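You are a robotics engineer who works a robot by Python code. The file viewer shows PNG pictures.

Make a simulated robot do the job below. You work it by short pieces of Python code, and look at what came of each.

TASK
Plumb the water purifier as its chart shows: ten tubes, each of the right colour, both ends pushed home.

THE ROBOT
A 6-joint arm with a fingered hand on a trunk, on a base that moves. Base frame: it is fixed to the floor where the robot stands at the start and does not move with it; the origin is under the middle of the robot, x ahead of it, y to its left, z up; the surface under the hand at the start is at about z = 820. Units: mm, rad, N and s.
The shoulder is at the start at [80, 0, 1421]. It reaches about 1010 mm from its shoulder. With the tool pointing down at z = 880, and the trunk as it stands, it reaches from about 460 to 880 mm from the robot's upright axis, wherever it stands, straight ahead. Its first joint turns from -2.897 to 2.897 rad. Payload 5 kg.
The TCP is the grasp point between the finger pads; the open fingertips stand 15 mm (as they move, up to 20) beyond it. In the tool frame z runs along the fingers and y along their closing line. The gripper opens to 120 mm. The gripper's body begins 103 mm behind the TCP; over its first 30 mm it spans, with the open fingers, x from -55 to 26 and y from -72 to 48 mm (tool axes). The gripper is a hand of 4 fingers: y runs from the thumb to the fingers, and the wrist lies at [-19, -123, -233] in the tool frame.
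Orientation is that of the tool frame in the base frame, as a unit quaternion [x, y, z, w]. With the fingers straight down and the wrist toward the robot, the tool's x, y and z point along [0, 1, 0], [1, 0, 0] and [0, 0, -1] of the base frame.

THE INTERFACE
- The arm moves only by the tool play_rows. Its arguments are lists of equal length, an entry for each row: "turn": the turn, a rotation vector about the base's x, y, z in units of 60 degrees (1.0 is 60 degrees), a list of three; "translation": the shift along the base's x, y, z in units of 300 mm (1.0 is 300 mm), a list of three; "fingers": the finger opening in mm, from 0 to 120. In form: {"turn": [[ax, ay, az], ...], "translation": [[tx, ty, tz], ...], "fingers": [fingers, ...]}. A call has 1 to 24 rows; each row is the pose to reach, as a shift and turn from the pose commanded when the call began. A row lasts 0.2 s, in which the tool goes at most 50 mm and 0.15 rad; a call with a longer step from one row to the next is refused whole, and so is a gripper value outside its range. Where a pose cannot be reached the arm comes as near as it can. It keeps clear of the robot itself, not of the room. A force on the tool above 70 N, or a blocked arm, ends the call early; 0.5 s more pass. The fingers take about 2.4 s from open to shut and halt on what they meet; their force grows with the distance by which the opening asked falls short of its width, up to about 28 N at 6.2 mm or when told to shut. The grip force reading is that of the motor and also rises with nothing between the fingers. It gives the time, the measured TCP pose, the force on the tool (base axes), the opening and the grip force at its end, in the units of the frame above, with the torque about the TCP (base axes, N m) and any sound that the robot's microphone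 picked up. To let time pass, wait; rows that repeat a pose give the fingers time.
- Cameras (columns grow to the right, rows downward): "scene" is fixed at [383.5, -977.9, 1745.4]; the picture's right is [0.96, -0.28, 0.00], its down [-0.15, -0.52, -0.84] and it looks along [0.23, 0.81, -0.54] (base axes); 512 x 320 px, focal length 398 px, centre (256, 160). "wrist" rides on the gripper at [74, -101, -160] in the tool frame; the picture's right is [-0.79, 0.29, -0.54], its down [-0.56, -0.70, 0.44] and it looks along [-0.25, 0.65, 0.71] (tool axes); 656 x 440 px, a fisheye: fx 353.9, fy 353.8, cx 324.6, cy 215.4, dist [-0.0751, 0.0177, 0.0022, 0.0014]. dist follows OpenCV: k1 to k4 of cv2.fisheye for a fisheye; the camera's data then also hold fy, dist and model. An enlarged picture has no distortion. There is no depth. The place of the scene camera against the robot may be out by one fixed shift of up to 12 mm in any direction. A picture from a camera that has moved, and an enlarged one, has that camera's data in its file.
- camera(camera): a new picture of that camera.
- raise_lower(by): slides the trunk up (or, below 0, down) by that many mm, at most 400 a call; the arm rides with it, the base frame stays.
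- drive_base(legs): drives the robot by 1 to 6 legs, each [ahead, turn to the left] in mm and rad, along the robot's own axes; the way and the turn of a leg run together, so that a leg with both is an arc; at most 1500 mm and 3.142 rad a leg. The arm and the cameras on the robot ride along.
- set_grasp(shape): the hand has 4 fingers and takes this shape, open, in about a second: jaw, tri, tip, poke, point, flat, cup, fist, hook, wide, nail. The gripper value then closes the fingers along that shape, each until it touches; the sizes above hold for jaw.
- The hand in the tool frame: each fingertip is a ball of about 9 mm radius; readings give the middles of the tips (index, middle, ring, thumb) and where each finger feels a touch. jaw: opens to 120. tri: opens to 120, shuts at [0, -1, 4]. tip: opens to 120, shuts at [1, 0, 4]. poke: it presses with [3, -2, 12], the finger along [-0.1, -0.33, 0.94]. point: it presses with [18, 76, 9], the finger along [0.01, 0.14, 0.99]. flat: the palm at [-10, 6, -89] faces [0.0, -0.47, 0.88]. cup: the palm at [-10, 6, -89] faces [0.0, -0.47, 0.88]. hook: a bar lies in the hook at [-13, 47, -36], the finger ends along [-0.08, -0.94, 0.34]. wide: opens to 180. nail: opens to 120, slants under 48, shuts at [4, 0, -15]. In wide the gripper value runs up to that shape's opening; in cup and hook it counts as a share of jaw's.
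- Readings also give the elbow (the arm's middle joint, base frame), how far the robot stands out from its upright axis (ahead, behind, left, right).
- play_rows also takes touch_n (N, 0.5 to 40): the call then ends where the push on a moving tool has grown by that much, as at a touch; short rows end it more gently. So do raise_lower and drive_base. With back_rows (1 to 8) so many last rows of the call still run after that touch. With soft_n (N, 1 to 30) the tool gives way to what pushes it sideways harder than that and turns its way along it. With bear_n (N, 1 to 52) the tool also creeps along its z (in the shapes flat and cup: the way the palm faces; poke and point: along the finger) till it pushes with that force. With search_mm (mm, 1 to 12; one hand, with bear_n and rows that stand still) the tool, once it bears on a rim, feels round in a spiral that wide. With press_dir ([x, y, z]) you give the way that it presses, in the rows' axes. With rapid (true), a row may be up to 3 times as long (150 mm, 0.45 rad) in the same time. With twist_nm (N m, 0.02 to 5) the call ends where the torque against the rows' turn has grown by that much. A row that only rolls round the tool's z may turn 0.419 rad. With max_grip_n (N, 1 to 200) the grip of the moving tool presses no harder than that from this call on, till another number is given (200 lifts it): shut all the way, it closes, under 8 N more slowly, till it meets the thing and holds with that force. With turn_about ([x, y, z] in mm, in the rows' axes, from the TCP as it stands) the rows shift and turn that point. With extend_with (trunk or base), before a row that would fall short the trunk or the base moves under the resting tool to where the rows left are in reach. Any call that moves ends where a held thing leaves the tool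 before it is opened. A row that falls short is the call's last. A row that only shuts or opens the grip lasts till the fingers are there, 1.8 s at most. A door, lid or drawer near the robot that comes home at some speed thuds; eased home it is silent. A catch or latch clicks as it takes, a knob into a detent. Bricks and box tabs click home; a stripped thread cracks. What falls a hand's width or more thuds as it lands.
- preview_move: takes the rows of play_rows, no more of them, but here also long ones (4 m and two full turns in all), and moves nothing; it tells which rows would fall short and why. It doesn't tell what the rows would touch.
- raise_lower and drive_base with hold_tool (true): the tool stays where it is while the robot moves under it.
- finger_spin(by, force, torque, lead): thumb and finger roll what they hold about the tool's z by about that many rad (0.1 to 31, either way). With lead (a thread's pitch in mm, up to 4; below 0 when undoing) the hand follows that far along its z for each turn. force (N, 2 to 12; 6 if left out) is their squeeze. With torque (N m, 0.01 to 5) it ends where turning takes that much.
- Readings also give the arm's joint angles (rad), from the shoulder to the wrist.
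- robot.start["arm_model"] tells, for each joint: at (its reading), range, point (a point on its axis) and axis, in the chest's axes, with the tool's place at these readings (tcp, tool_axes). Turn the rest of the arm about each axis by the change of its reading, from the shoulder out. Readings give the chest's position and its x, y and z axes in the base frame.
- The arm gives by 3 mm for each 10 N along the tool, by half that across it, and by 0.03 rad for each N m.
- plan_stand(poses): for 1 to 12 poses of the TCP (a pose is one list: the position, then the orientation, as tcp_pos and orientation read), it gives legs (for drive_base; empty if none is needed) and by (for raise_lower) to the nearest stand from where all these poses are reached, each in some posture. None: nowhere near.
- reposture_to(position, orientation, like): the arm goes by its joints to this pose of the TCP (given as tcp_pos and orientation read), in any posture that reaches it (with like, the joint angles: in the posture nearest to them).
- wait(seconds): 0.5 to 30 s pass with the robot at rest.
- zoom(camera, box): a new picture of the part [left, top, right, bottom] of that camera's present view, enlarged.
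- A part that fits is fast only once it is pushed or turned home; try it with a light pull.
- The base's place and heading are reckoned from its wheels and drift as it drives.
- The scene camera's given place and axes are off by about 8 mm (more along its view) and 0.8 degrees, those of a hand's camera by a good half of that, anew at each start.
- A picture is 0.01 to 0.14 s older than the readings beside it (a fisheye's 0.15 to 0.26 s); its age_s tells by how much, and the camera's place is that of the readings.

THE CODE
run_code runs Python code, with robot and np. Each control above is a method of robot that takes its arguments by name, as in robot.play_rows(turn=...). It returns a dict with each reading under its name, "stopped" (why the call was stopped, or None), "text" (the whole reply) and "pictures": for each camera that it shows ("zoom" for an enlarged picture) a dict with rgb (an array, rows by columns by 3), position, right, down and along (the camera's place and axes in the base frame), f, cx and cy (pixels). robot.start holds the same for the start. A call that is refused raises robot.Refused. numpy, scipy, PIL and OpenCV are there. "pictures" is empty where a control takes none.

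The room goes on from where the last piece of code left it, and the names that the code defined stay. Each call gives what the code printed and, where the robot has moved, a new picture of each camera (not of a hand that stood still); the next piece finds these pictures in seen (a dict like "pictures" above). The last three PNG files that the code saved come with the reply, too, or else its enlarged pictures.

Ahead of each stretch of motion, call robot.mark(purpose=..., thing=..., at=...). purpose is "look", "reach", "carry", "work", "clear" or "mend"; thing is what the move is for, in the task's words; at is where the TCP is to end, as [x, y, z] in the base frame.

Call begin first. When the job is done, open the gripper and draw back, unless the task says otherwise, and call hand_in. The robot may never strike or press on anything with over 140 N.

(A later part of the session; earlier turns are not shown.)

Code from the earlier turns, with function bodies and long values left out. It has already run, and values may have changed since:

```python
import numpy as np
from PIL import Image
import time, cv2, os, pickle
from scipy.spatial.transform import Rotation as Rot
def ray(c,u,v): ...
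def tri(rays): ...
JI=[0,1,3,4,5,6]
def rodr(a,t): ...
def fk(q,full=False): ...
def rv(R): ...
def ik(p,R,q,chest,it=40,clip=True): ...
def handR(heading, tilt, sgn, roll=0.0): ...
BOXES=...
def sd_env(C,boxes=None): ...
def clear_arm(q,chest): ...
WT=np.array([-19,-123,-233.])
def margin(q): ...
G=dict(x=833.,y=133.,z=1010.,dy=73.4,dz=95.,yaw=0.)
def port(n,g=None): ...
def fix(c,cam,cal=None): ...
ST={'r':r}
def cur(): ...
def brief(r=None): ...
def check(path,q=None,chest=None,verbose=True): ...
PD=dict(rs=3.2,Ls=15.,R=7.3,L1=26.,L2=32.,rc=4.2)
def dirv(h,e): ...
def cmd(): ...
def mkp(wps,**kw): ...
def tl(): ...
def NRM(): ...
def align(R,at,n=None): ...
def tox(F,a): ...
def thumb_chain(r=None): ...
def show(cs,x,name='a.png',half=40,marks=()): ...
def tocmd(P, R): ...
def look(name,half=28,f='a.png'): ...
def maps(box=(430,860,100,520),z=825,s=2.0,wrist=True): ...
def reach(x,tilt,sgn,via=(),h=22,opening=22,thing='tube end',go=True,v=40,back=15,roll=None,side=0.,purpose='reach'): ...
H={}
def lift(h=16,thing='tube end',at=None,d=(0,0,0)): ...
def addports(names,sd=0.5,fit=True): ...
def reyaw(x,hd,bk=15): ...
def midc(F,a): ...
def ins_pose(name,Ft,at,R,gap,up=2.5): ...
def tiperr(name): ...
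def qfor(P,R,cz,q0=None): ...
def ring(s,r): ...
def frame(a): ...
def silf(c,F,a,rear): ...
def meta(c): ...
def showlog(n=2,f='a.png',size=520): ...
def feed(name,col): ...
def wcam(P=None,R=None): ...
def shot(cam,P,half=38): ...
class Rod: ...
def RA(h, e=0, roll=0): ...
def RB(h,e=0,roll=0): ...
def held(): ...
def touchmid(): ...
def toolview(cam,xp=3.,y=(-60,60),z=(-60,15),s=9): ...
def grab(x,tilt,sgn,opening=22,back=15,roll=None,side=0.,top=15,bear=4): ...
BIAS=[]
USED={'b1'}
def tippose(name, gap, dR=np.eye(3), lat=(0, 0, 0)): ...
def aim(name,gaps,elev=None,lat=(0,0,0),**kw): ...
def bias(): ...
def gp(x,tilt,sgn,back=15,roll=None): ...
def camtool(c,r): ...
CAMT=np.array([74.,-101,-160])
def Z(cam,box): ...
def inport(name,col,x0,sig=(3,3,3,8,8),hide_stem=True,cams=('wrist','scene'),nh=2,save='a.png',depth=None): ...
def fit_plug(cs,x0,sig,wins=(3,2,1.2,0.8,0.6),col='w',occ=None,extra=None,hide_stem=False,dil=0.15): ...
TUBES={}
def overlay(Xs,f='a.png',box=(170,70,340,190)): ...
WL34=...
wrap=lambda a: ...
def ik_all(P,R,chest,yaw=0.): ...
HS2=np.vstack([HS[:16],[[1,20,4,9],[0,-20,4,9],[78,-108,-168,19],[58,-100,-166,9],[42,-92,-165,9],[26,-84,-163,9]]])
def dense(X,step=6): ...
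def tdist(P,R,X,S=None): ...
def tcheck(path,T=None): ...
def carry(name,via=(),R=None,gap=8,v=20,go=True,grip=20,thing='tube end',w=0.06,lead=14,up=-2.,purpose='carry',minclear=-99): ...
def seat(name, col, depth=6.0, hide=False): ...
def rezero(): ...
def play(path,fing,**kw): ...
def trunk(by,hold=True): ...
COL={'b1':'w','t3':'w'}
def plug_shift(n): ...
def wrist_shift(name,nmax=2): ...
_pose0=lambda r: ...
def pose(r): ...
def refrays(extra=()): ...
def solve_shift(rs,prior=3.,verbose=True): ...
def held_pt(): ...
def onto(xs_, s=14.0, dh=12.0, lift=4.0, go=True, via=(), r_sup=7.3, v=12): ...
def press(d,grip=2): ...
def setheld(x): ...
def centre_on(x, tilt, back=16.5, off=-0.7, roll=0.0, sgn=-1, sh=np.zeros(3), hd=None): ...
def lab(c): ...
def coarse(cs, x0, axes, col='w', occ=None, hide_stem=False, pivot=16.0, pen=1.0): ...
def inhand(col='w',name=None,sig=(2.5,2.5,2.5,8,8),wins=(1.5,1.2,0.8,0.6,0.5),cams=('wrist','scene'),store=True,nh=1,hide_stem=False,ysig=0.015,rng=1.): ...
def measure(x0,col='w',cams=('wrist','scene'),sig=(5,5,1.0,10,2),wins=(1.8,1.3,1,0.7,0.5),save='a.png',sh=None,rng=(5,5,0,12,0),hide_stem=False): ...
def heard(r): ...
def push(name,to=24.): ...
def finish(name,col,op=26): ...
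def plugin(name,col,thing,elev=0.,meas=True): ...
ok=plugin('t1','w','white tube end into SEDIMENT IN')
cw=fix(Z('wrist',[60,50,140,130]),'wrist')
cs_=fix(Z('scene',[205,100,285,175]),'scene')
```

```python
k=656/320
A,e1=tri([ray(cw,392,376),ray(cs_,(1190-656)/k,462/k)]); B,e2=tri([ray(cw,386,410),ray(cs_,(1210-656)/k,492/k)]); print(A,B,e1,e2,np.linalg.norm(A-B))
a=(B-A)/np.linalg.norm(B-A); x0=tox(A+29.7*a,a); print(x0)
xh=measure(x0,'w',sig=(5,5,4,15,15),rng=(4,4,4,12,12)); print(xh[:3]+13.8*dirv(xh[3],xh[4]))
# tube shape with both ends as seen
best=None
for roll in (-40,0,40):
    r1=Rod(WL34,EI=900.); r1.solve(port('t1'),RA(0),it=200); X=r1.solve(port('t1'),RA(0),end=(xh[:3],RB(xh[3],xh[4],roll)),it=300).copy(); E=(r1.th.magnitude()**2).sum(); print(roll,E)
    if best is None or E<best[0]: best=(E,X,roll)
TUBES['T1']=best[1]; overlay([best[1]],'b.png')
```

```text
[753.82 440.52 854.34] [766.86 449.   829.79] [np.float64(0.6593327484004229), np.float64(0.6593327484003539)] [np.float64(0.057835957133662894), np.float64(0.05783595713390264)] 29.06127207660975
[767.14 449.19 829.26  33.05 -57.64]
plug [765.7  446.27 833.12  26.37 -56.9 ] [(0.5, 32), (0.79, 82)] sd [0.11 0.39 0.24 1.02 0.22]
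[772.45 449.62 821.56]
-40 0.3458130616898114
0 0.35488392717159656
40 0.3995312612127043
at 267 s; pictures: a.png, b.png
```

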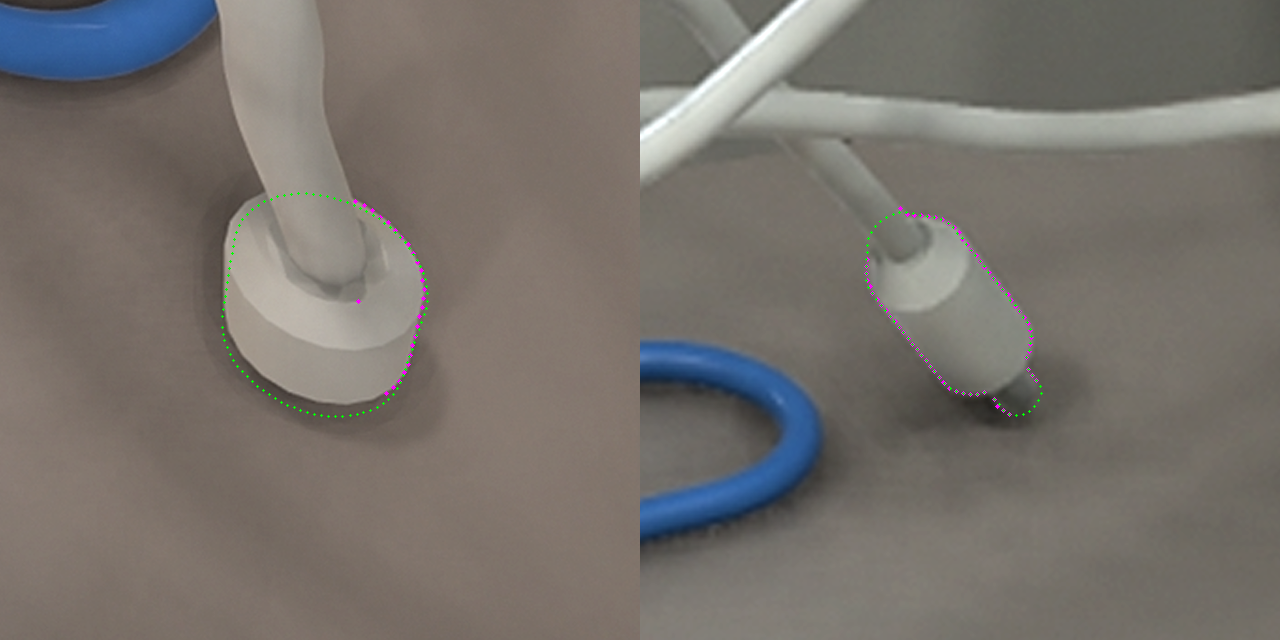

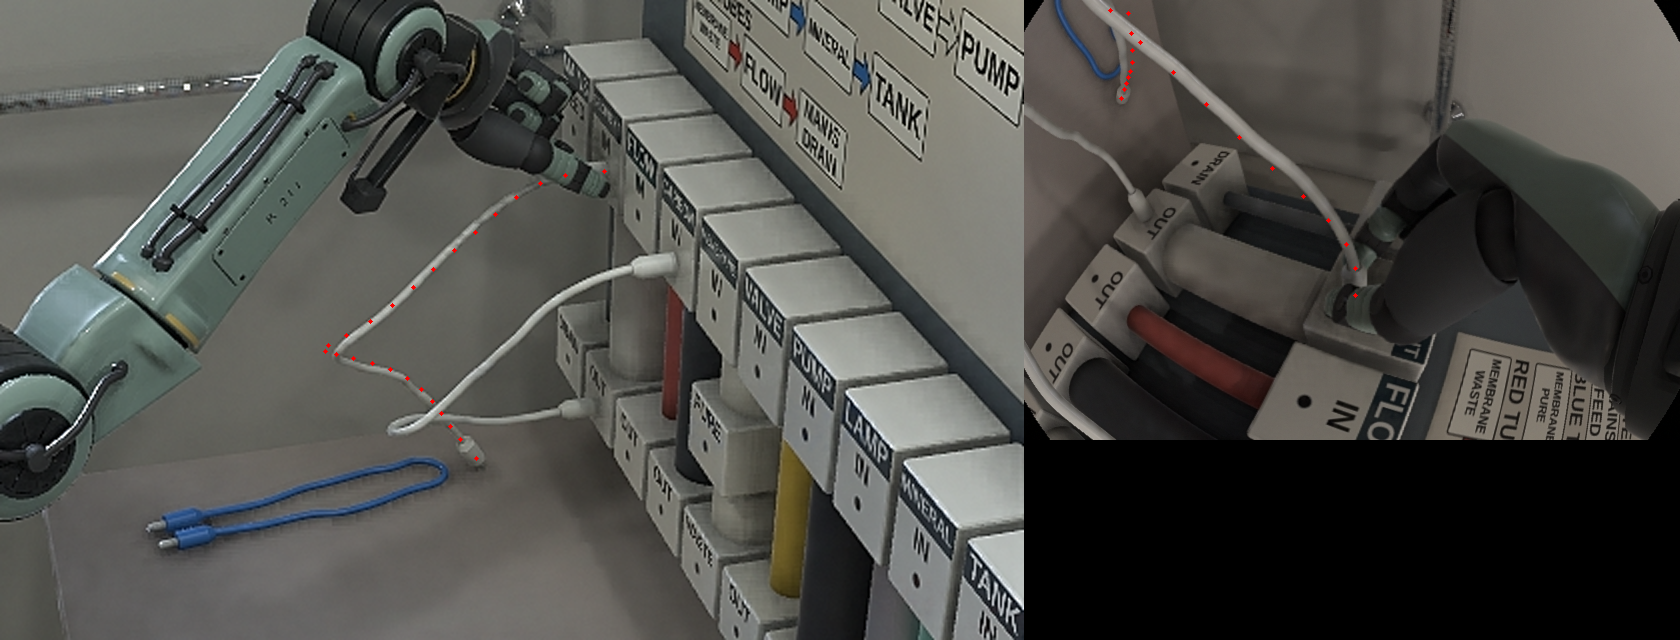

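```python
TM=np.array([1.0,0.,4.0])
def graspR(x,tilt,sgn,roll):
    l=np.cross([0,0,1],dirv(x[3],0)); return rodr(l,-np.radians(x[4]))@handR(x[3],tilt,sgn,roll)
def armclear(q,chest,X):
    _,_,ps,_=fk(q,True); ps=ps+chest; e,w=ps[2],ps[4]; C=e+(w-e)*np.linspace(0,1,10)[:,None]
    return np.linalg.norm(C[:,None]-X[None],axis=2).min()-52
def rate(P,R,obst,czs,skip_tips=True):
    ce=(sd_env(HS2[:,:3]@R.T+P)-HS2[:,3]); S=np.delete(HS2,[16,17],0) if skip_tips else HS2
    ct=min(tdist(P-R[:,2]*s,R,obst,S)[0] for s in (0,25)); best=None
    if ce.min()<0 or ct<-25: return None
    for cz in czs:
        ch=np.array([0,0,cz])
        for br,q in enumerate(ik_all(P,R,ch)):
            m=min(margin(q),q[3]-0.3)
            if best is None or m>best[0]+0.05: best=(m,cz,br,q,min(clear_arm(q,ch),armclear(q,ch,obst)))
    if best is None or best[0]<0.05: return None
    return (ce.min(),ct)+best
obst=np.vstack([dense(TUBES['T1'][:-2]),dense(TUBES['T2'])])
C=xh[:3]-16*dirv(xh[3],xh[4])
for sgn,tilts in ((-1,(45,55,68)),(1,(5,25))):
  for tilt in tilts:
    for roll in range(-180,180,20):
        R=graspR(xh,tilt,sgn,roll); o=rate(C-R@TM,R,obst,(1338,1250,1150))
        if o and o[1]>-12: print(sgn,tilt,roll,'env %.0f tube %.0f margin %.2f cz %d br %d'%o[:5],o[5][JI],'arm %.0f'%o[6])
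print('at t0')
r1=Rod(WL34,EI=900.); r1.solve(port('t1'),RA(0),it=100); Xc=r1.solve(port('t1'),RA(0),end=(port('t0'),RB(0)),it=300).copy(); ob2=dense(Xc[:12])
for tilt in (45,60):
    for roll in range(-180,180,20):
        R=handR(0,tilt,-1,roll); o=rate(port('t0')-[16,0,0]-R@TM,R,ob2,(1338,1250,1150))
        if o: print(tilt,roll,'env %.0f tube %.0f margin %.2f cz %d br %d'%o[:5],o[5][JI],'arm %.0f'%o[6])
```

```text
-1 55 120 env 7 tube -9 margin 1.09 cz 1150 br 0 [-0.5   0.48  1.48  0.1  -0.53  0.69] arm -21
-1 55 140 env 5 tube 9 margin 1.08 cz 1150 br 0 [-0.63  0.47  1.48 -0.6  -0.62  1.54] arm -19
-1 68 -180 env 2 tube 12 margin 0.67 cz 1250 br 1 [-0.81  0.71  0.97  2.13  1.21 -0.73] arm 90
-1 68 140 env 10 tube 2 margin 1.08 cz 1150 br 0 [-0.67  0.54  1.48 -0.63 -0.89  1.41] arm 11
-1 68 160 env 10 tube 10 margin 0.87 cz 1250 br 0 [-0.76  0.57  1.17 -0.98 -0.96  2.08] arm 64
at t0
45 -20 env 7 tube 42 margin 0.49 cz 1338 br 0 [-0.59  1.19  0.79 -0.01 -1.24 -1.37] arm 175
45 0 env 3 tube 28 margin 0.76 cz 1338 br 0 [-0.51  1.02  1.06  0.28 -1.15 -1.32] arm 156
45 20 env 5 tube 20 margin 0.87 cz 1338 br 0 [-0.44  0.89  1.17  0.58 -0.95 -1.32] arm 130
45 40 env 4 tube -0 margin 0.96 cz 1250 br 0 [-0.39  0.88  1.26  0.84 -0.82 -1.25] arm 115
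45 60 env 3 tube -11 margin 0.99 cz 1150 br 0 [-0.38  0.9   1.29  1.08 -0.64 -1.2 ] arm 55
45 80 env 3 tube -23 margin 0.90 cz 1150 br 0 [-0.4   0.83  1.2   1.82 -0.41 -1.75] arm 39
45 120 env 3 tube -22 margin 0.31 cz 1150 br 1 [-0.54  0.97  0.61  0.16  0.95  0.36] arm 38
60 -40 env 8 tube 52 margin 0.53 cz 1338 br 0 [-0.68  1.13  0.83 -0.3  -1.21 -1.58] arm 191
60 -20 env 8 tube 38 margin 0.79 cz 1338 br 0 [-0.61  0.99  1.09 -0.05 -1.13 -1.51] arm 170
60 0 env 8 tube 26 margin 0.94 cz 1338 br 0 [-0.54  0.87  1.24  0.2  -0.97 -1.42] arm 145
60 20 env 8 tube 16 margin 1.06 cz 1250 br 0 [-0.49  0.87  1.36  0.39 -0.88 -1.28] arm 119
60 40 env 8 tube 3 margin 1.12 cz 1150 br 0 [-0.46  0.91  1.42  0.52 -0.74 -1.1 ] arm 60
60 60 env 8 tube -12 margin 1.09 cz 1150 br 0 [-0.46  0.82  1.39  0.76 -0.4  -1.1 ] arm 40
at 267 s; pictures: none, as the robot has not moved
```

```python
def info(P,R,obst,cz):
    ce=(sd_env(HS2[:,:3]@R.T+P)-HS2[:,3]); d,i,Q=tdist(P,R,obst,np.delete(HS2,[16,17],0)); ch=np.array([0,0,cz]); s=ik_all(P,R,ch)
    return 'env %.0f(%d) tube %.0f(%d) '%(ce.min(),ce.argmin(),d,i)+(' | '.join('%.2f %s'%(margin(q),q[[3,4,5,6]]) for q in s)+' arm %.0f/%.0f'%(clear_arm(s[0],ch),armclear(s[0],ch,obst)) if s else 'no ik')
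for tilt in (60,72):
    for roll in (140,160,180,200,220,240,260,280,300):
        R=graspR(xh,tilt,-1,roll); print(tilt,roll,info(C-R@TM,R,obst,1270))
for tilt in (58,70):
    for roll in (-80,-65,-50,-35,0,20):
        R=handR(0,tilt,-1,roll); print('t0',tilt,roll,info(port('t0')-[10,0,0]-R@TM,R,ob2,1270))
```

```text
60 140 env 10(17) tube 13(2) 1.12 [ 1.21 -0.94 -0.49  1.89] | 0.66 [ 1.21  2.2   0.49 -1.25] arm 35/91
60 160 env 2(8) tube 19(7) 0.67 [ 1.1  -1.14 -0.81  2.33] | 0.86 [ 1.1   2.    0.81 -0.81] arm 42/99
60 180 env -6(8) tube 19(7) 0.36 [ 0.9  -1.15 -1.1   2.65] | 0.86 [ 0.9   1.99  1.1  -0.49] arm 61/110
60 200 env -9(8) tube 19(7) -0.00 [ 0.51 -1.08 -1.28  3.  ] | 0.47 [ 0.51  2.06  1.28 -0.14] arm 88/120
60 220 env -9(8) tube 19(7) no ik
60 240 env -4(8) tube 19(7) no ik
60 260 env 4(8) tube 20(7) no ik
60 280 env 7(16) tube 20(7) no ik
60 300 env 8(16) tube 19(16) no ik
72 140 env 10(17) tube 2(11) 1.19 [ 1.22 -0.84 -0.73  1.66] | 0.56 [ 1.22  2.3   0.73 -1.48] arm 67/66
72 160 env 13(17) tube 3(11) 0.94 [ 1.1  -0.97 -0.99  2.06] | 0.69 [ 1.1   2.17  0.99 -1.08] arm 83/78
72 180 env 6(8) tube 4(11) 0.61 [ 0.9  -0.98 -1.22  2.39] | 0.70 [ 0.9   2.17  1.22 -0.75] arm 105/91
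72 200 env 2(8) tube 6(11) 0.26 [ 0.56 -0.9  -1.35  2.74] | 0.53 [ 0.56  2.25  1.35 -0.4 ] arm 131/101
72 220 env 2(8) tube 8(11) no ik
72 240 env 7(8) tube 10(11) no ik
72 260 env 7(16) tube 12(11) no ik
72 280 env 7(16) tube 13(7) no ik
72 300 env 8(16) tube 11(16) no ik
t0 58 -80 env 2(17) tube 79(3) no ik
t0 58 -65 env 2(17) tube 69(3) no ik
t0 58 -50 env 2(17) tube 59(3) 0.39 [ 0.43 -0.43 -1.22 -1.58] | 0.15 [0.43 2.71 1.22 1.57] arm 184/201
t0 58 -35 env 2(17) tube 49(3) 0.72 [ 0.83 -0.23 -1.28 -1.57] | -0.05 [0.83 2.91 1.28 1.57] arm 184/183
t0 58 0 env 2(17) tube 26(3) 0.91 [ 1.23  0.2  -1.1  -1.39] | -0.08 [ 1.23 -2.94  1.1   1.76] arm 164/145
t0 58 20 env 2(17) tube 16(4) 1.14 [ 1.31  0.43 -0.87 -1.31] | 0.16 [ 1.31 -2.71  0.87  1.84] arm 149/120
t0 70 -80 env 2(17) tube 74(3) no ik
t0 70 -65 env 2(17) tube 65(3) 0.62 [ 0.65 -0.55 -1.27 -1.86] | 0.27 [0.65 2.59 1.27 1.28] arm 191/184
t0 70 -50 env 2(17) tube 55(3) 0.74 [ 0.91 -0.37 -1.26 -1.81] | 0.09 [0.91 2.77 1.26 1.33] arm 193/172
t0 70 -35 env 2(17) tube 45(3) 0.80 [ 1.09 -0.2  -1.21 -1.72] | -0.08 [1.09 2.94 1.21 1.42] arm 191/161
t0 70 0 env 2(17) tube 25(3) 1.09 [ 1.33  0.15 -0.92 -1.48] | -0.13 [ 1.33 -2.99  0.92  1.66] arm 171/123
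t0 70 20 env 2(17) tube 13(4) 1.20 [ 1.36  0.34 -0.66 -1.37] | 0.06 [ 1.36 -2.8   0.66  1.77] arm 146/98
at 267 s; pictures: none, as the robot has not moved
```

```python
TUBES['BL']=np.array([(497,395,828),(535,397,828),(600,408,824),(660,410,824),(715,425,824),(738,440,824),(715,464,824),(660,452,824),(600,440,824),(535,432,828),(492,430,828)],float)
for cz in (1270,1338):
  for tilt,roll in ((62,130),(62,140),(66,145)):
    R=graspR(xh,tilt,-1,roll); print(cz,tilt,roll,info(C-R@TM,R,obst,cz),'BL %.0f'%tdist(C-R@TM,R,dense(TUBES['BL']))[0])
    for dt in (0,-8):
        R=handR(0,tilt+dt,-1,roll); print('    t0',info(port('t0')-[10,0,0]-R@TM,R,dense(TUBES['T2']),cz))
R=graspR(xh,62,-1,140); print(R, C-R@TM+R@WT, C-R@TM+R@CAMT)
R=handR(0,62,-1,140); Pq=port('t0')-[16,0,0]-R@TM; print(Pq+R@WT,Pq+R@CAMT)
```

```text
1270 62 130 env 8(17) tube 2(11) 1.20 [ 1.24 -0.64 -0.4   1.46] | 0.36 [ 1.24  2.5   0.4  -1.68] arm 42/84 BL 3
    t0 env 2(17) tube 61(13) no ik
    t0 env 2(17) tube 39(13) no ik
1270 62 140 env 10(17) tube 13(11) 1.17 [ 1.21 -0.91 -0.53  1.84] | 0.63 [ 1.21  2.23  0.53 -1.31] arm 42/86 BL 6
    t0 env 2(17) tube 77(13) no ik
    t0 env 2(17) tube 56(13) no ik
1270 66 145 env 11(17) tube 13(11) 1.12 [ 1.2  -0.94 -0.68  1.88] | 0.66 [ 1.2   2.2   0.68 -1.26] arm 55/79 BL 7
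    t0 env 2(17) tube 96(13) no ik
    t0 env 2(17) tube 76(13) no ik
1338 62 130 env 8(17) tube 2(11) 0.96 [ 1.   -1.15 -0.26  1.99] | 0.87 [ 1.    1.99  0.26 -1.15] arm 42/84 BL 3
    t0 env 2(17) tube 61(13) no ik
    t0 env 2(17) tube 39(13) no ik
1338 62 140 env 10(17) tube 13(11) 0.74 [ 0.97 -1.29 -0.43  2.26] | 0.93 [ 0.97  1.85  0.43 -0.88] arm 42/86 BL 6
    t0 env 2(17) tube 77(13) no ik
    t0 env 2(17) tube 56(13) no ik
1338 66 145 env 11(17) tube 13(11) 0.80 [ 0.97 -1.2  -0.58  2.2 ] | 0.92 [ 0.97  1.94  0.58 -0.94] arm 56/79 BL 7
    t0 env 2(17) tube 96(13) no ik
    t0 env 2(17) tube 76(13) no ik
[[ 0.03  0.82  0.57]
 [ 0.65 -0.45  0.62]
 [ 0.76  0.35 -0.54]] [521.57 337.92 916.85] [583.53 433.33 955.84]
[629.94 467.55 932.28] [ 650.74  525.51 1035.58]
at 267 s; pictures: none, as the robot has not moved
```

```python
Rg=graspR(xh,63,-1,140); Pg=C-Rg@TM; Pc,Rc=cmd(); b=bias(); print(b)
def slerp(R0,R1,s): return Rot.from_rotvec(s*rv(R1@R0.T)).as_matrix()@R0
print(np.degrees(rv(Rg@Rc.T)))
wps=[(Pc+[-30,0,22],Rc,0.6),(np.array([680,385,1165.]),slerp(Rc,Rg,0.2)),(np.array([590,370,1050.]),slerp(Rc,Rg,0.62)),(np.array([600,365,915.]),slerp(Rc,Rg,0.95)),(np.array([680,385,872.]),Rg),(Pg-Rg[:,2]*26-b,Rg,0.6)]
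p=mkp(wps,v=42); ck=check(p); tcheck(p)
q=np.array(ST['r']['joint angles']); ch=np.array(ST['r']['chest position'])
for k,(P,R) in enumerate(p):
    q,ok=ik(P,R,q,ch); 
    if k%2==0: print(k,P.round(),q[JI],'%.0f %.0f'%(clear_arm(q,ch),armclear(q,ch,obst)))
```

```text
[-0.17 -0.76  0.39]
[109.17  43.24 -64.6 ]
rows 25 bad [] margin 0.43 jump 0.25 |q6|min 0.47 hand 18 (0, 8) arm 59 qend [-0.65  0.41  1.14 -1.08 -0.47  2.02]
  tubes: ['T2 5 (row 24, ball 11, [713. 326. 953.])', 'T1 1 (row 16, ball 0, [ 630.  354. 1007.])', 'BL 17 (row 24, ball 17, [726. 432. 824.])']
0 [ 821.  379. 1114.] [-0.44  0.86  1.37  0.25 -1.24 -1.46] 174 179
2 [ 776.  380. 1137.] [-0.47  0.8   1.57  0.22 -1.34 -1.32] 213 215
4 [ 710.  384. 1157.] [-0.52  0.7   1.83  0.18 -1.41 -1.01] 192 244
6 [ 666.  383. 1147.] [-0.55  0.58  1.98  0.12 -1.37 -0.72] 179 259
8 [ 642.  379. 1116.] [-0.57  0.45  2.06  0.06 -1.25 -0.45] 178 256
10 [ 617.  374. 1084.] [-0.6   0.31  2.12 -0.04 -1.11 -0.14] 194 250
12 [ 595.  371. 1052.] [-0.65  0.18  2.14 -0.18 -0.98  0.21] 207 250
14 [ 593.  368. 1008.] [-0.68  0.1   2.06 -0.35 -0.83  0.61] 196 237
16 [597. 367. 961.] [-0.7   0.05  1.95 -0.57 -0.72  1.07] 164 227
18 [610. 368. 915.] [-0.72  0.05  1.79 -0.77 -0.67  1.52] 118 216
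20 [671. 384. 878.] [-0.67  0.19  1.51 -0.89 -0.57  1.78] 75 161
22 [718. 410. 866.] [-0.66  0.33  1.28 -1.   -0.51  1.93] 63 115
24 [741. 424. 862.] [-0.65  0.41  1.14 -1.08 -0.47  2.02] 59 93
at 267 s; pictures: none, as the robot has not moved
```

```python
wps=[(Pc+[-30,0,22],Rc,0.6),(np.array([670,385,1165.]),slerp(Rc,Rg,0.2)),(np.array([570,370,1050.]),slerp(Rc,Rg,0.62)),(np.array([575,365,915.]),slerp(Rc,Rg,0.95)),(np.array([675,388,870.]),Rg),(Pg-Rg[:,2]*26-b,Rg,0.6)]
p=mkp(wps,v=42); ck=check(p); tcheck(p)
robot.mark(purpose='reach',thing='hanging white tube end',at=Pg.round().tolist())
play(p+p[-1:]*2,30); brief()
xh=measure(xh,'w',sig=(5,5,4,15,15),rng=(4,4,4,10,10))
```

```text
rows 26 bad [] margin 0.38 jump 0.24 |q6|min 0.47 hand 18 (0, 8) arm 59 qend [-0.65  0.41  1.14 -1.08 -0.47  2.02]
  tubes: ['T2 5 (row 25, ball 11, [713. 326. 953.])', 'T1 7 (row 0, ball 16, [ 822.  379. 1110.])', 'BL 17 (row 25, ball 17, [726. 432. 824.])']
t 273.4 stop None tcp [739.8, 423.9, 862.0] F [-0.2, 0.1, -0.4] T [-0.02, 0.01, 0.05] gap 32.7 grip 0.1 q [-0.65  0.4   1.15 -1.08 -0.48  2.02] chest 1338.4
    mean force: [0.17, -0.18, -0.15]
    fingertips: [[1.4, 24.2, 5.6], [-11.4, -4.7, -55.9], [-32.7, -8.6, -65.6], [0.1, -24.7, 3.2]]
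    joints allow a turn about the tool's z of: [2.269, -0.349]
plug [764.72 448.76 831.09  33.13 -54.67] [(0.8, 59), (0.7, 20)] sd [0.22 0.1  0.21 0.53 0.33]
at 273 s; pictures: scene, wrist, a.png
```

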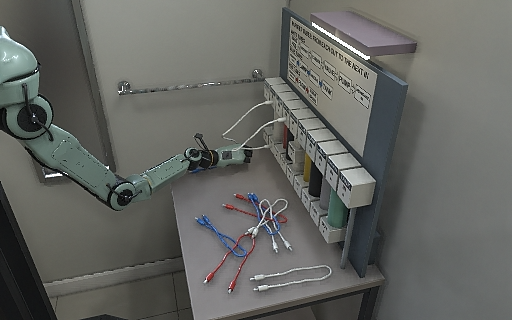

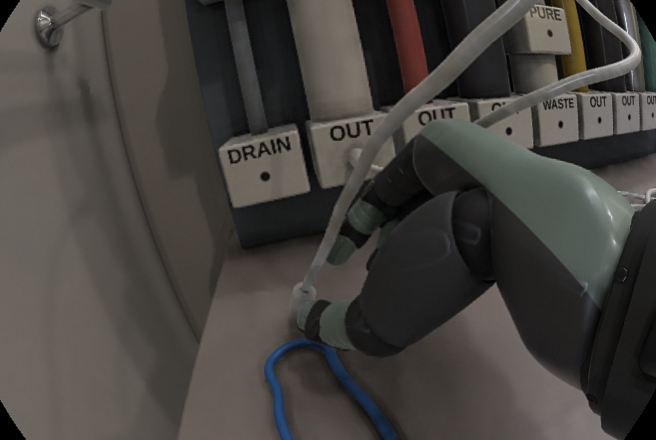

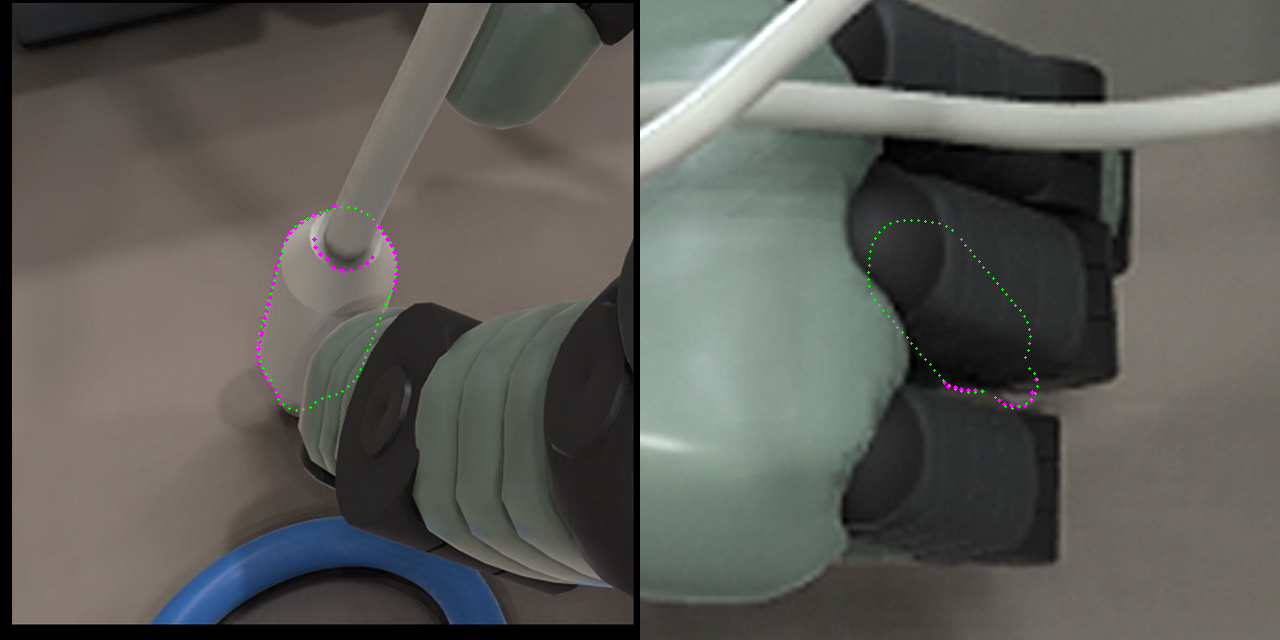

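```python
rs=refrays(); s=solve_shift(rs,2.)
cwn=shot('wrist',xh[:3]-8*dirv(*xh[3:])); cwn['position']=cwn['position']+s
x,q,sd=fit_plug([cwn,cs_],[765.7,447.5,832.3,29,-56],(3,3,3,8,8),wins=(3,2,1.3,1,0.7),occ=None if False else thumb_chain()[:16]+np.r_[s,0]); print(x,q,sd,x[:3]+13.8*dirv(*x[3:]))
x,q,sd=fit_plug([cs_],x,(1,1,1,3,3),wins=(2,1.3,1,0.7)); print(x,q,sd)
x2,q,sd=fit_plug([cwn],x,(1,1,1,3,3),wins=(2,1.3,1,0.7),occ=thumb_chain()+np.r_[s,0]); print(x2,q,sd,x2[:3]+13.8*dirv(*x2[3:]))
show([cwn,cs_],x2,'a.png',half=45)
```

```text
shift [ 1.22 -1.66  2.65] sd [0.85 0.49 0.43] [('b0', 0.2), ('m4', 0.2)]
[765.94 447.63 832.59  34.43 -55.8 ] [(0.74, 61, -0.02), (0.62, 77, -0.16)] [0.07 0.09 0.1  0.45 0.21] [772.34 452.01 821.18]
[765.72 447.71 832.59  31.44 -57.26] [(0.66, 80, -0.16)] [0.23 0.82 0.54 1.19 0.32]
[765.38 447.45 832.6   33.51 -56.  ] [(0.78, 60, 0.09)] [0.81 0.13 0.56 0.52 0.47] [771.81 451.71 821.16]
at 273 s; pictures: a.png
```

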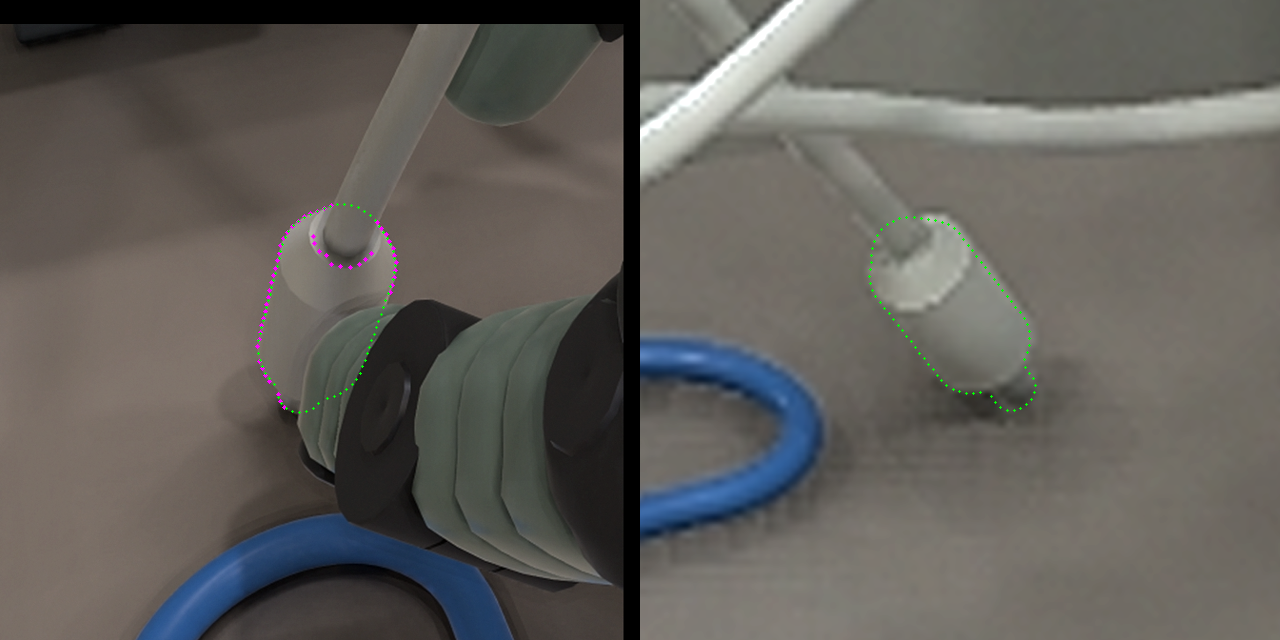

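```python
xh=np.array([765.7,447.55,832.6,33.7,-56])
def centre_on(x,tilt,back=16.5,off=-0.4,roll=0.,sgn=-1,sh=None,hd=None,R=None):
    # commanded pose that centres the tips on the sleeve x; sh: true minus read pose
    P,Rm=cur(); Pc,Rc=cmd(); b=(P+sh-Pc) if sh is not None else (bias() if BIAS else P-Pc); dR=Rm@Rc.T; a=dirv(x[3],x[4]); xx=np.array(x,float)
    if hd is not None: xx[3]=hd
    Rn=graspR(xx,tilt,sgn,roll) if R is None else R; up=np.cross(a,Rn[:,1]); up*=np.sign(-up@Rn[:,2]); up/=np.linalg.norm(up)
    return x[:3]-back*a+off*up-Rn@TM-b, dR.T@Rn
def rel(x,sh):
    P,R=cur(); a=dirv(x[3],x[4]); up=np.cross(a,R[:,1]); up*=np.sign(-up@R[:,2]); up/=np.linalg.norm(up); d=P+sh+R@TM-x[:3]
    o=np.array([-d@a,d@np.cross(up,a)*np.sign(np.cross(up,a)@R[:,1]),d@up]); print('  tips: %.1f behind, %.1f to +y, %.1f above; tilt %.0f yaw %.0f'%(*o,np.degrees(np.arcsin((R.T@a)[2])),np.degrees(a@R[:,1]))); return o
Pn,Rn=centre_on(xh,62,back=16.5,roll=135,sh=s)
p=mkp([(Pn-Rn[:,2]*10,Rn),(Pn,Rn,0.6)],v=9,w=0.07); check(p); tcheck(p)
play(p+p[-1:]*2,21); brief()
rs=refrays(); s=solve_shift(rs,2.)
x=measure(xh,'w',cams=('wrist',),sig=(5,5,0.5,15,6),rng=(1,3,3,6,6),sh=s); rel(x,s); rel(xh,s)
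```

```text
rows 7 bad [] margin 0.94 jump 0.09 |q6|min 0.16 hand 10 (6, 3) arm 36 qend [-0.57  0.47  0.97 -1.08 -0.16  1.95]
  tubes: ['T2 -0 (row 3, ball 11, [731. 337. 943.])', 'T1 6 (row 6, ball 16, [759. 443. 845.])', 'BL 2 (row 6, ball 17, [736. 442. 824.])']
t 275.3 stop None tcp [757.3, 441.1, 846.0] F [-0.3, -0.2, 0.0] T [0.01, 0.02, -0.01] gap 22.1 grip 0.1 q [-0.57  0.47  0.97 -1.08 -0.17  1.95] chest 1338.4
    mean force: [-0.45, -0.72, 0.24]
    fingertips: [[2.4, 18.8, 5.3], [-10.9, -4.3, -54.1], [-32.7, -8.6, -65.6], [1.1, -20.1, 2.5]]
    joints allow a turn about the tool's z of: [2.269, 0.0]
 shift [ 0.39 -1.53  0.7 ] sd [1.95 0.62 0.58] [('b0', 0.1)]
plug [763.85 447.57 832.69  37.75 -58.49] [(0.77, 53)] sd [1.24 0.24 0.48 1.48 1.03]
  tips: 14.0 behind, 1.4 to +y, -0.3 above; tilt 62 yaw -3
  tips: 14.8 behind, 0.6 to +y, -0.3 above; tilt 62 yaw 0
at 275 s; pictures: scene, wrist, a.png
```

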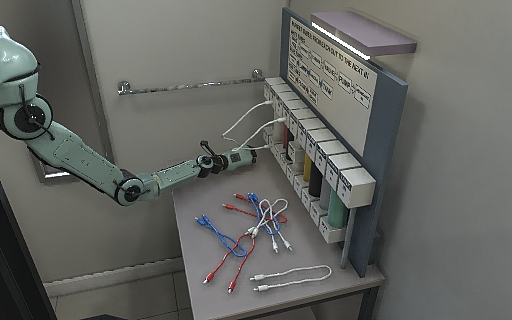

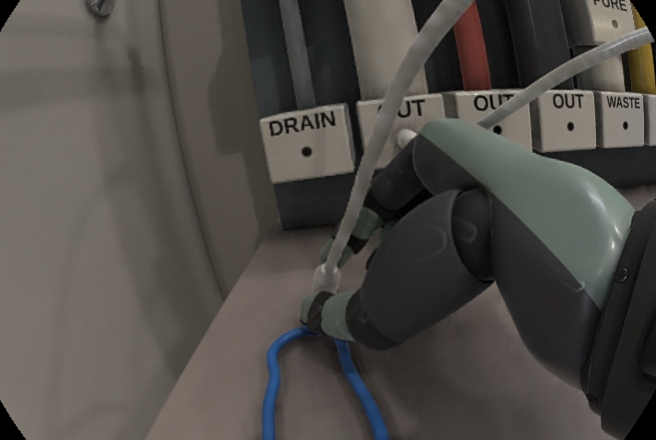

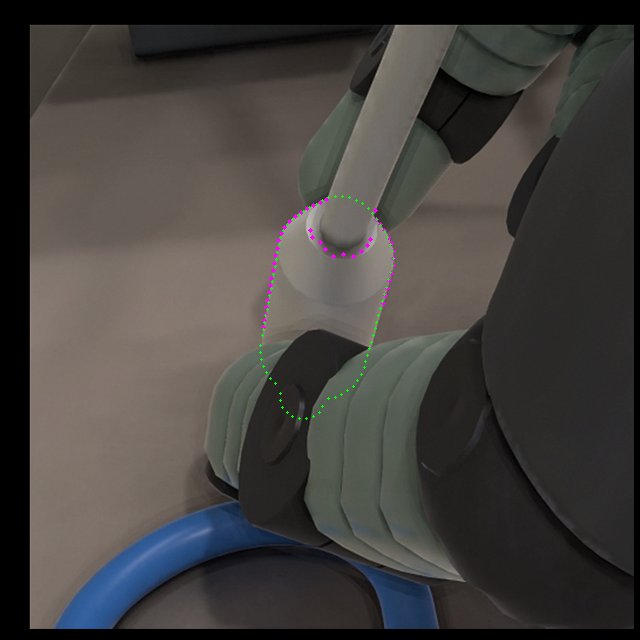

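```python
def close2(limit=22,**kw):
    r=play([cmd()]*3,12,max_grip_n=limit,**kw)
    if not held(): tl(); r=play([cmd()]*3,8.5,**kw)
    r=play([cmd()]*2,0,**kw); tl(); return held()
Pc,Rc=cmd(); a=dirv(xh[3],xh[4])
play([(Pc-a*2-Rc[:,1]*0.7,Rc)],21); close2()
P,R=cur(); H['Ft']=R.T@(xh[:3]-s-P); H['at']=R.T@a
inhand('w',cams=('wrist',),name='t0',ysig=0.01); showlog(1)
def qpath(p,cz=None,step=2):
    q=np.array(ST['r']['joint angles']); ch=np.array(ST['r']['chest position'])
    if cz is not None:
        for z in np.linspace(ch[2],cz,12): q,ok=ik(*cmd(),q,[0,0,z])
        ch=np.array([0,0,cz]); print('start',q[JI],clear_arm(q,ch))
    for k,(P,R) in enumerate(p):
        q,ok=ik(P,R,q,ch,it=80)
        if k%step==0 or k==len(p)-1: print(k,ok,P.round(),q[JI],'%.0f'%clear_arm(q,ch))
Pi,Ri=ins_pose('t0',H['Ft'],H['at'],handR(0,62,-1,130),8,up=0); Pc,Rc=cmd()
p=mkp([(Pc+[-3,0,25],Rc),(np.array([770,452,960.]),slerp(Rc,Ri,0.45)),(np.array([790,458,1060.]),slerp(Rc,Ri,0.85)),(Pi-[10,0,0],Ri),(Pi,Ri,0.5)],v=26,w=0.08)
for cz in (1338,1150): print(cz); qpath(p,cz)
```

```text
idx [1.9, 12.9, 4.3] thb [-0.5, -14.5, 3.0] touch [2.3, 6.5, 3.4] [-0.1, -6.6, 2.4] gap 11.7 grip 21.7
held [763.1  446.49 834.67  34.36 -56.07] [(0.79, 47)] sh [ 0.   -0.25  1.04] pinch 13.5 behind, -1.3 above, tilt 62 yaw -0.1 ('tip-port', array([ -76.35,   -5.36, -286.88]))
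1338
start [-0.57  0.47  0.98 -1.04 -0.17  1.92] 37.09415784927387
0 True [754. 441. 854.] [-0.57  0.46  1.02 -0.91 -0.18  1.79] 45
2 True [755. 443. 886.] [-0.59  0.44  1.09 -1.16 -0.23  2.01] 59
4 True [760. 446. 914.] [-0.63  0.46  1.03 -1.81 -0.33  2.64] 52
6 True [766. 450. 941.] [-0.66  0.5   0.94 -2.14 -0.49  2.95] 44
8 False [772. 453. 971.] [-0.68  0.57  0.8  -2.32 -0.69  3.  ] 38
10 False [ 779.  455. 1006.] [-0.7   0.68  0.61 -2.44 -0.91  3.  ] 38
12 False [ 786.  457. 1040.] [-0.7   0.78  0.44 -2.51 -1.11  3.  ] 47
14 False [ 793.  457. 1080.] [-0.7   0.97  0.08 -2.59 -1.41  3.  ] 64
16 False [ 804.  455. 1109.] [-0.69  1.    0.08 -2.61 -1.48  3.  ] 81
17 False [ 807.  455. 1109.] [-0.69  1.    0.08 -2.62 -1.48  3.  ] 83
1150
start [-0.57  0.49  1.51 -0.24 -0.64  1.08] -8.159338902793337
0 True [754. 441. 854.] [-0.57  0.49  1.52 -0.24 -0.66  1.07] -6
2 True [755. 443. 886.] [-0.59  0.5   1.55 -0.35 -0.65  1.15] 2
4 True [760. 446. 914.] [-0.63  0.5   1.53 -0.64 -0.54  1.39] 3
6 True [766. 450. 941.] [-0.66  0.52  1.47 -1.04 -0.48  1.73] 0
8 True [772. 453. 971.] [-0.68  0.56  1.38 -1.47 -0.49  2.12] 0
10 True [ 779.  455. 1006.] [-0.7   0.62  1.28 -1.84 -0.56  2.44] 2
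12 True [ 786.  457. 1040.] [-0.71  0.7   1.14 -2.13 -0.69  2.69] 11
14 True [ 793.  457. 1080.] [-0.7   0.8   0.97 -2.33 -0.84  2.86] 30
16 True [ 804.  455. 1109.] [-0.69  0.9   0.81 -2.44 -0.96  2.96] 54
17 True [ 807.  455. 1109.] [-0.69  0.91  0.78 -2.45 -0.97  2.97] 57
at 278 s; pictures: scene, wrist, a.png
```

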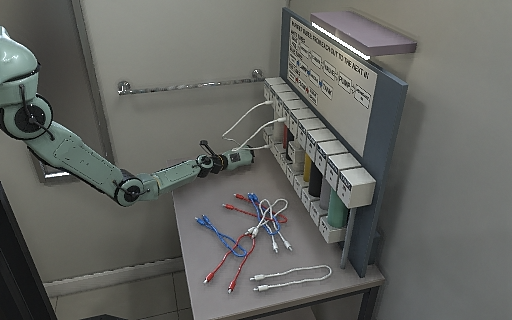

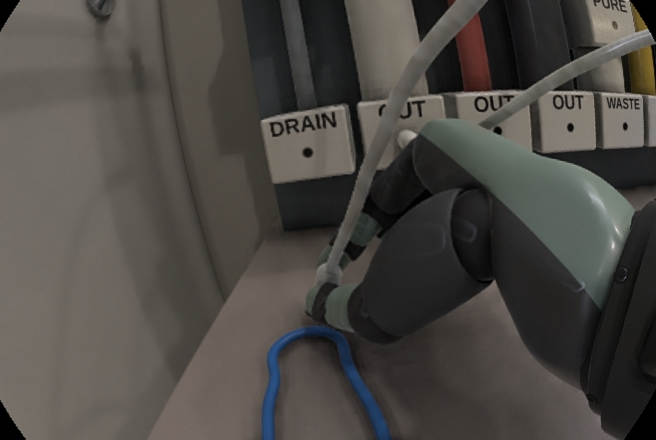

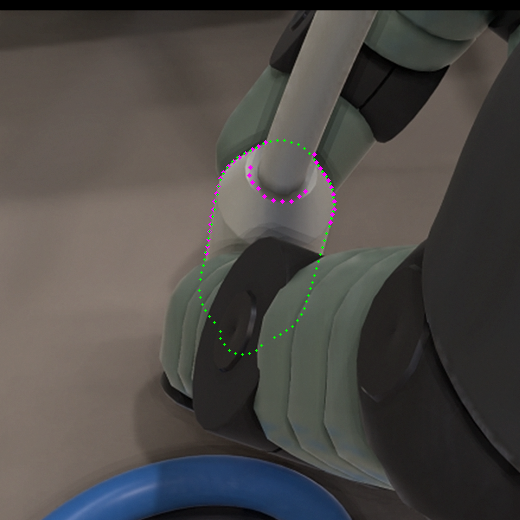

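```python
def jpath(q0,qs,chest,n=None,v=30,w=0.09):
    Q=[np.array(q0)]+[np.array(q) for q in qs]; out=[]
    for A,B in zip(Q[:-1],Q[1:]):
        S=[fk(A+(B-A)*s) for s in np.linspace(0,1,21)]
        L=sum(max(np.linalg.norm(b[0]-a[0])/v,np.linalg.norm(rv(b[1]@a[1].T))/w) for a,b in zip(S[:-1],S[1:])); m=int(np.ceil(max(L,np.abs(B-A).max()/0.2)))
        for k in range(1,m+1): P,R=fk(A+(B-A)*k/m); out.append((P+chest,R))
    return out
cz=1195; ch=np.array([0,0,cz]); Pc,Rc=cmd()
P1=Pc+[-4,2,55]; qa=ik_all(P1,Rc,ch)[0]; print(qa[JI],clear_arm(qa,ch))
Pi,Ri=ins_pose('t0',H['Ft'],H['at'],handR(0,62,-1,122),25,up=0); sol=ik_all(Pi,Ri,ch); print([q[JI] for q in sol],[q[JI] for q in ik_all(Pi+[42,0,0],Ri,ch)])
p=jpath(qa,[sol[1]],ch); q=qa
for k,(P,R) in enumerate(p):
    q,ok=ik(P,R,q,ch); print(k,P.round(),tox(P,R@H['at'])[3:].round(),q[JI],'arm %.0f env %.0f T2 %.0f'%(clear_arm(q,ch),(sd_env(HS2[:,:3]@R.T+P)-HS2[:,3]).min(),tdist(P,R,dense(TUBES['T2']))[0]))
```

```text
[-0.58  0.49  1.53 -0.24 -0.67  1.08] 34.605616967576864
[array([-0.68,  0.79,  0.9 , -2.53, -0.89,  2.93]), array([-0.68,  0.79,  0.9 ,  0.61,  0.89, -0.21])] [array([-0.64,  0.95,  0.58, -2.61, -1.  ,  3.07]), array([-0.64,  0.95,  0.58,  0.53,  1.  , -0.07])]
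0 [751. 464. 916.] [ 35. -52.] [-0.58  0.51  1.49 -0.19 -0.57  1.  ] arm 34 env 59 T2 -2
1 [751. 482. 930.] [ 35. -48.] [-0.59  0.53  1.45 -0.14 -0.48  0.92] arm 34 env 60 T2 19
2 [751. 497. 946.] [ 35. -44.] [-0.6   0.55  1.41 -0.08 -0.38  0.83] arm 35 env 60 T2 31
3 [751. 510. 962.] [ 35. -40.] [-0.6   0.56  1.37 -0.03 -0.28  0.75] arm 35 env 62 T2 37
4 [752. 520. 979.] [ 34. -36.] [-0.61  0.58  1.34  0.02 -0.18  0.67] arm 36 env 66 T2 42
5 [753. 528. 996.] [ 34. -31.] [-0.61  0.6   1.3   0.08 -0.09  0.6 ] arm 38 env 65 T2 44
6 [ 754.  532. 1012.] [ 32. -27.] [-0.62  0.62  1.26  0.11  0.01  0.53] arm 40 env 64 T2 46
7 [ 757.  534. 1029.] [ 31. -22.] [-0.63  0.64  1.22  0.18  0.11  0.43] arm 42 env 64 T2 48
8 [ 759.  532. 1044.] [ 29. -18.] [-0.63  0.66  1.18  0.24  0.21  0.35] arm 44 env 64 T2 50
9 [ 763.  528. 1059.] [ 26. -14.] [-0.64  0.68  1.14  0.29  0.3   0.27] arm 46 env 60 T2 52
10 [ 767.  522. 1072.] [ 23. -11.] [-0.65  0.7   1.1   0.34  0.4   0.19] arm 48 env 56 T2 55
11 [ 772.  512. 1084.] [20. -7.] [-0.65  0.72  1.06  0.4   0.5   0.11] arm 51 env 54 T2 58
12 [ 776.  501. 1093.] [16. -5.] [-0.66  0.73  1.02  0.45  0.6   0.03] arm 53 env 54 T2 62
13 [ 781.  487. 1101.] [11. -2.] [-0.67  0.75  0.98  0.5   0.7  -0.05] arm 56 env 52 T2 65
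14 [ 786.  472. 1106.] [ 6. -1.] [-0.67  0.77  0.94  0.56  0.79 -0.13] arm 59 env 48 T2 65
15 [ 790.  455. 1109.] [ 0. -0.] [-0.68  0.79  0.9   0.61  0.89 -0.21] arm 62 env 44 T2 63
at 278 s; pictures: none, as the robot has not moved
```

```python
cw=fix(wcam(),'wrist'); c0=fix(robot.start['pictures']['scene'],'scene')
W,e=tri([ray(cw,98,3),ray(c0,257,73)]); print('rail mount',W,e)
if W[1]>700:
    robot.mark(purpose='carry',thing='white tube end to MAINS FEED',at=[815,456,1110])
    play(mkp([(P1,Rc)],v=22),0,max_grip_n=24); trunk(cz-ST['r']['chest position'][2])
    inhand('w',cams=('wrist',),ysig=0.01); showlog(1)
```

```text
rail mount [ 865.29  661.66 1124.35] [np.float64(2.475088034337171), np.float64(2.475088034337171)]
at 278 s; pictures: none, as the robot has not moved
```

```python
BOXES.append(([-300,660,0],[1100,800,2500])); BOXES.append(([150,605,1110],[890,665,1140]))
def wpath(q0,q1,chest,Ps,n):
    # wrist joints go straight from q0 to q1, the TCP follows the points Ps
    Ps=np.array(Ps,float); S=np.r_[0,np.cumsum(np.linalg.norm(np.diff(Ps,axis=0),axis=1))]; q=np.array(q0,float); out=[]
    for k in range(1,n+1):
        s=k/n; s=0.5*s+0.5*(3*s*s-2*s**3); q[4:]=(np.array(q0)+(np.array(q1)-q0)*s)[4:]; Pt=np.array([np.interp(s*S[-1],S,Ps[:,j]) for j in range(3)])
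        for it in range(15):
            P,R,ps,ax=fk(q,True); e=Pt-chest-P; J=np.cross(ax[:3],P-ps[:3]).T; q[JI[:3]]+=np.clip(np.linalg.solve(J,e),-0.2,0.2)
        P,R=fk(q); out.append((P+chest,R))
    return out
p=wpath(qa,sol[1],ch,[P1,[752,475,985],[765,475,1065],Pi],16); q=qa
for k,(P,R) in enumerate(p):
    q,ok=ik(P,R,q,ch); print(k,P.round(),tox(P,R@H['at'])[3:].round(),q[JI],'arm %.0f env %.0f T2 %.0f'%(clear_arm(q,ch),(sd_env(HS2[:,:3]@R.T+P)-HS2[:,3]).min(),tdist(P,R,dense(TUBES['T2']))[0]))
```

```text
0 [751. 446. 909.] [ 34. -54.] [-0.57  0.48  1.53 -0.21 -0.61  1.03] arm 33 env 60 T2 -15
1 [751. 450. 919.] [ 34. -50.] [-0.56  0.48  1.52 -0.17 -0.54  0.97] arm 31 env 60 T2 -10
2 [751. 454. 931.] [ 33. -47.] [-0.56  0.48  1.51 -0.12 -0.45  0.9 ] arm 28 env 62 T2 -3
3 [751. 459. 944.] [ 33. -42.] [-0.55  0.48  1.49 -0.07 -0.35  0.81] arm 25 env 62 T2 4
4 [752. 465. 959.] [ 32. -37.] [-0.55  0.49  1.46 -0.01 -0.25  0.73] arm 23 env 62 T2 7
5 [752. 471. 974.] [ 31. -32.] [-0.56  0.5   1.42  0.05 -0.13  0.63] arm 20 env 56 T2 13
6 [753. 475. 991.] [ 30. -27.] [-0.56  0.51  1.38  0.09 -0.01  0.56] arm 19 env 50 T2 15
7 [ 756.  475. 1008.] [ 28. -22.] [-0.57  0.53  1.34  0.18  0.11  0.43] arm 18 env 45 T2 16
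8 [ 759.  475. 1025.] [ 25. -17.] [-0.58  0.56  1.28  0.25  0.23  0.33] arm 19 env 41 T2 19
9 [ 761.  475. 1042.] [ 22. -12.] [-0.6   0.58  1.23  0.32  0.35  0.23] arm 21 env 39 T2 25
10 [ 764.  475. 1059.] [19. -8.] [-0.62  0.62  1.17  0.38  0.47  0.14] arm 26 env 39 T2 33
11 [ 769.  472. 1072.] [15. -5.] [-0.63  0.65  1.11  0.44  0.57  0.05] arm 32 env 41 T2 39
12 [ 776.  466. 1084.] [11. -3.] [-0.64  0.69  1.05  0.49  0.67 -0.03] arm 39 env 43 T2 44
13 [ 782.  462. 1094.] [ 7. -1.] [-0.66  0.73  0.99  0.54  0.76 -0.1 ] arm 47 env 47 T2 51
14 [ 787.  458. 1103.] [ 3. -0.] [-0.67  0.76  0.94  0.58  0.83 -0.16] arm 55 env 48 T2 57
15 [ 790.  454. 1109.] [ 0. -0.] [-0.68  0.79  0.9   0.61  0.89 -0.21] arm 62 env 44 T2 63
at 278 s; pictures: none, as the robot has not moved
```

```python
robot.mark(purpose='carry',thing='white tube end to MAINS FEED',at=Pi.round().tolist())
P1=Pc+[-4,18,58]; play(mkp([(P1,Rc)],v=22),0,max_grip_n=24); trunk(cz-ST['r']['chest position'][2])
if held():
    q0=np.array(ST['r']['joint angles']); ch=np.array(ST['r']['chest position']); q1=ik_all(Pi,Ri,ch)[1]
    p=wpath(q0,q1,ch,[cur()[0],[752,480,985],[765,478,1065],Pi],17); ck=check(p)
    r=play(p+p[-1:]*2,0); brief()
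    rs=refrays(); s=solve_shift(rs,2.) if rs else None
    inhand('w','t0',cams=('wrist',),ysig=0.01); showlog(1); look('t0',45,'b.png')
```

```text
t 282.6 stop None tcp [749.7, 458.7, 905.8] F [-1.2, 0.1, -0.8] T [0.05, -0.01, 0.01] gap 10.9 grip 24.1 q [-0.6   0.51  1.51 -0.29 -0.68  1.12] chest 1195.6
    fingertips: [[3.9, 12.6, 4.5], [-11.2, -1.5, -69.3], [-33.0, -4.7, -78.3], [-2.3, -14.2, 3.0]]
    touch: [[3.3, 8.2, 3.6], -, -, [0.1, -7.2, 2.9]]
rows 17 bad [] margin 0.86 jump 0.12 |q6|min 0.05 hand 42 (10, 15) arm 21 qend [-0.68  0.79  0.9   0.61  0.89 -0.21]
t 286.4 stop None tcp [791.3, 455.1, 1108.7] F [1.0, 0.9, -0.5] T [0.06, -0.06, -0.05] gap 10.9 grip 24.2 q [-0.68  0.79  0.9   0.61  0.89 -0.22] chest 1195.7
    mean force: [-0.11, 0.29, -1.0]
    fingertips: [[4.3, 13.3, 4.1], [-11.2, -1.5, -69.3], [-33.0, -4.7, -78.3], [-3.1, -14.2, 3.3]]
    touch: [[3.6, 7.0, 4.4], -, -, [-1.3, -6.6, 2.6]]
    joints allow a turn about the tool's z of: [2.443, -2.967]
held [ 809.74  456.92 1110.07    2.01    1.32] [(0.7, 50)] sh [0. 0. 0.] pinch 15.2 behind, -1.4 above, tilt 65 yaw 0.0 ('tip-port', array([-22.28,   1.2 ,   0.29]))
at 287 s; pictures: scene, wrist, a.png, b.png
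```

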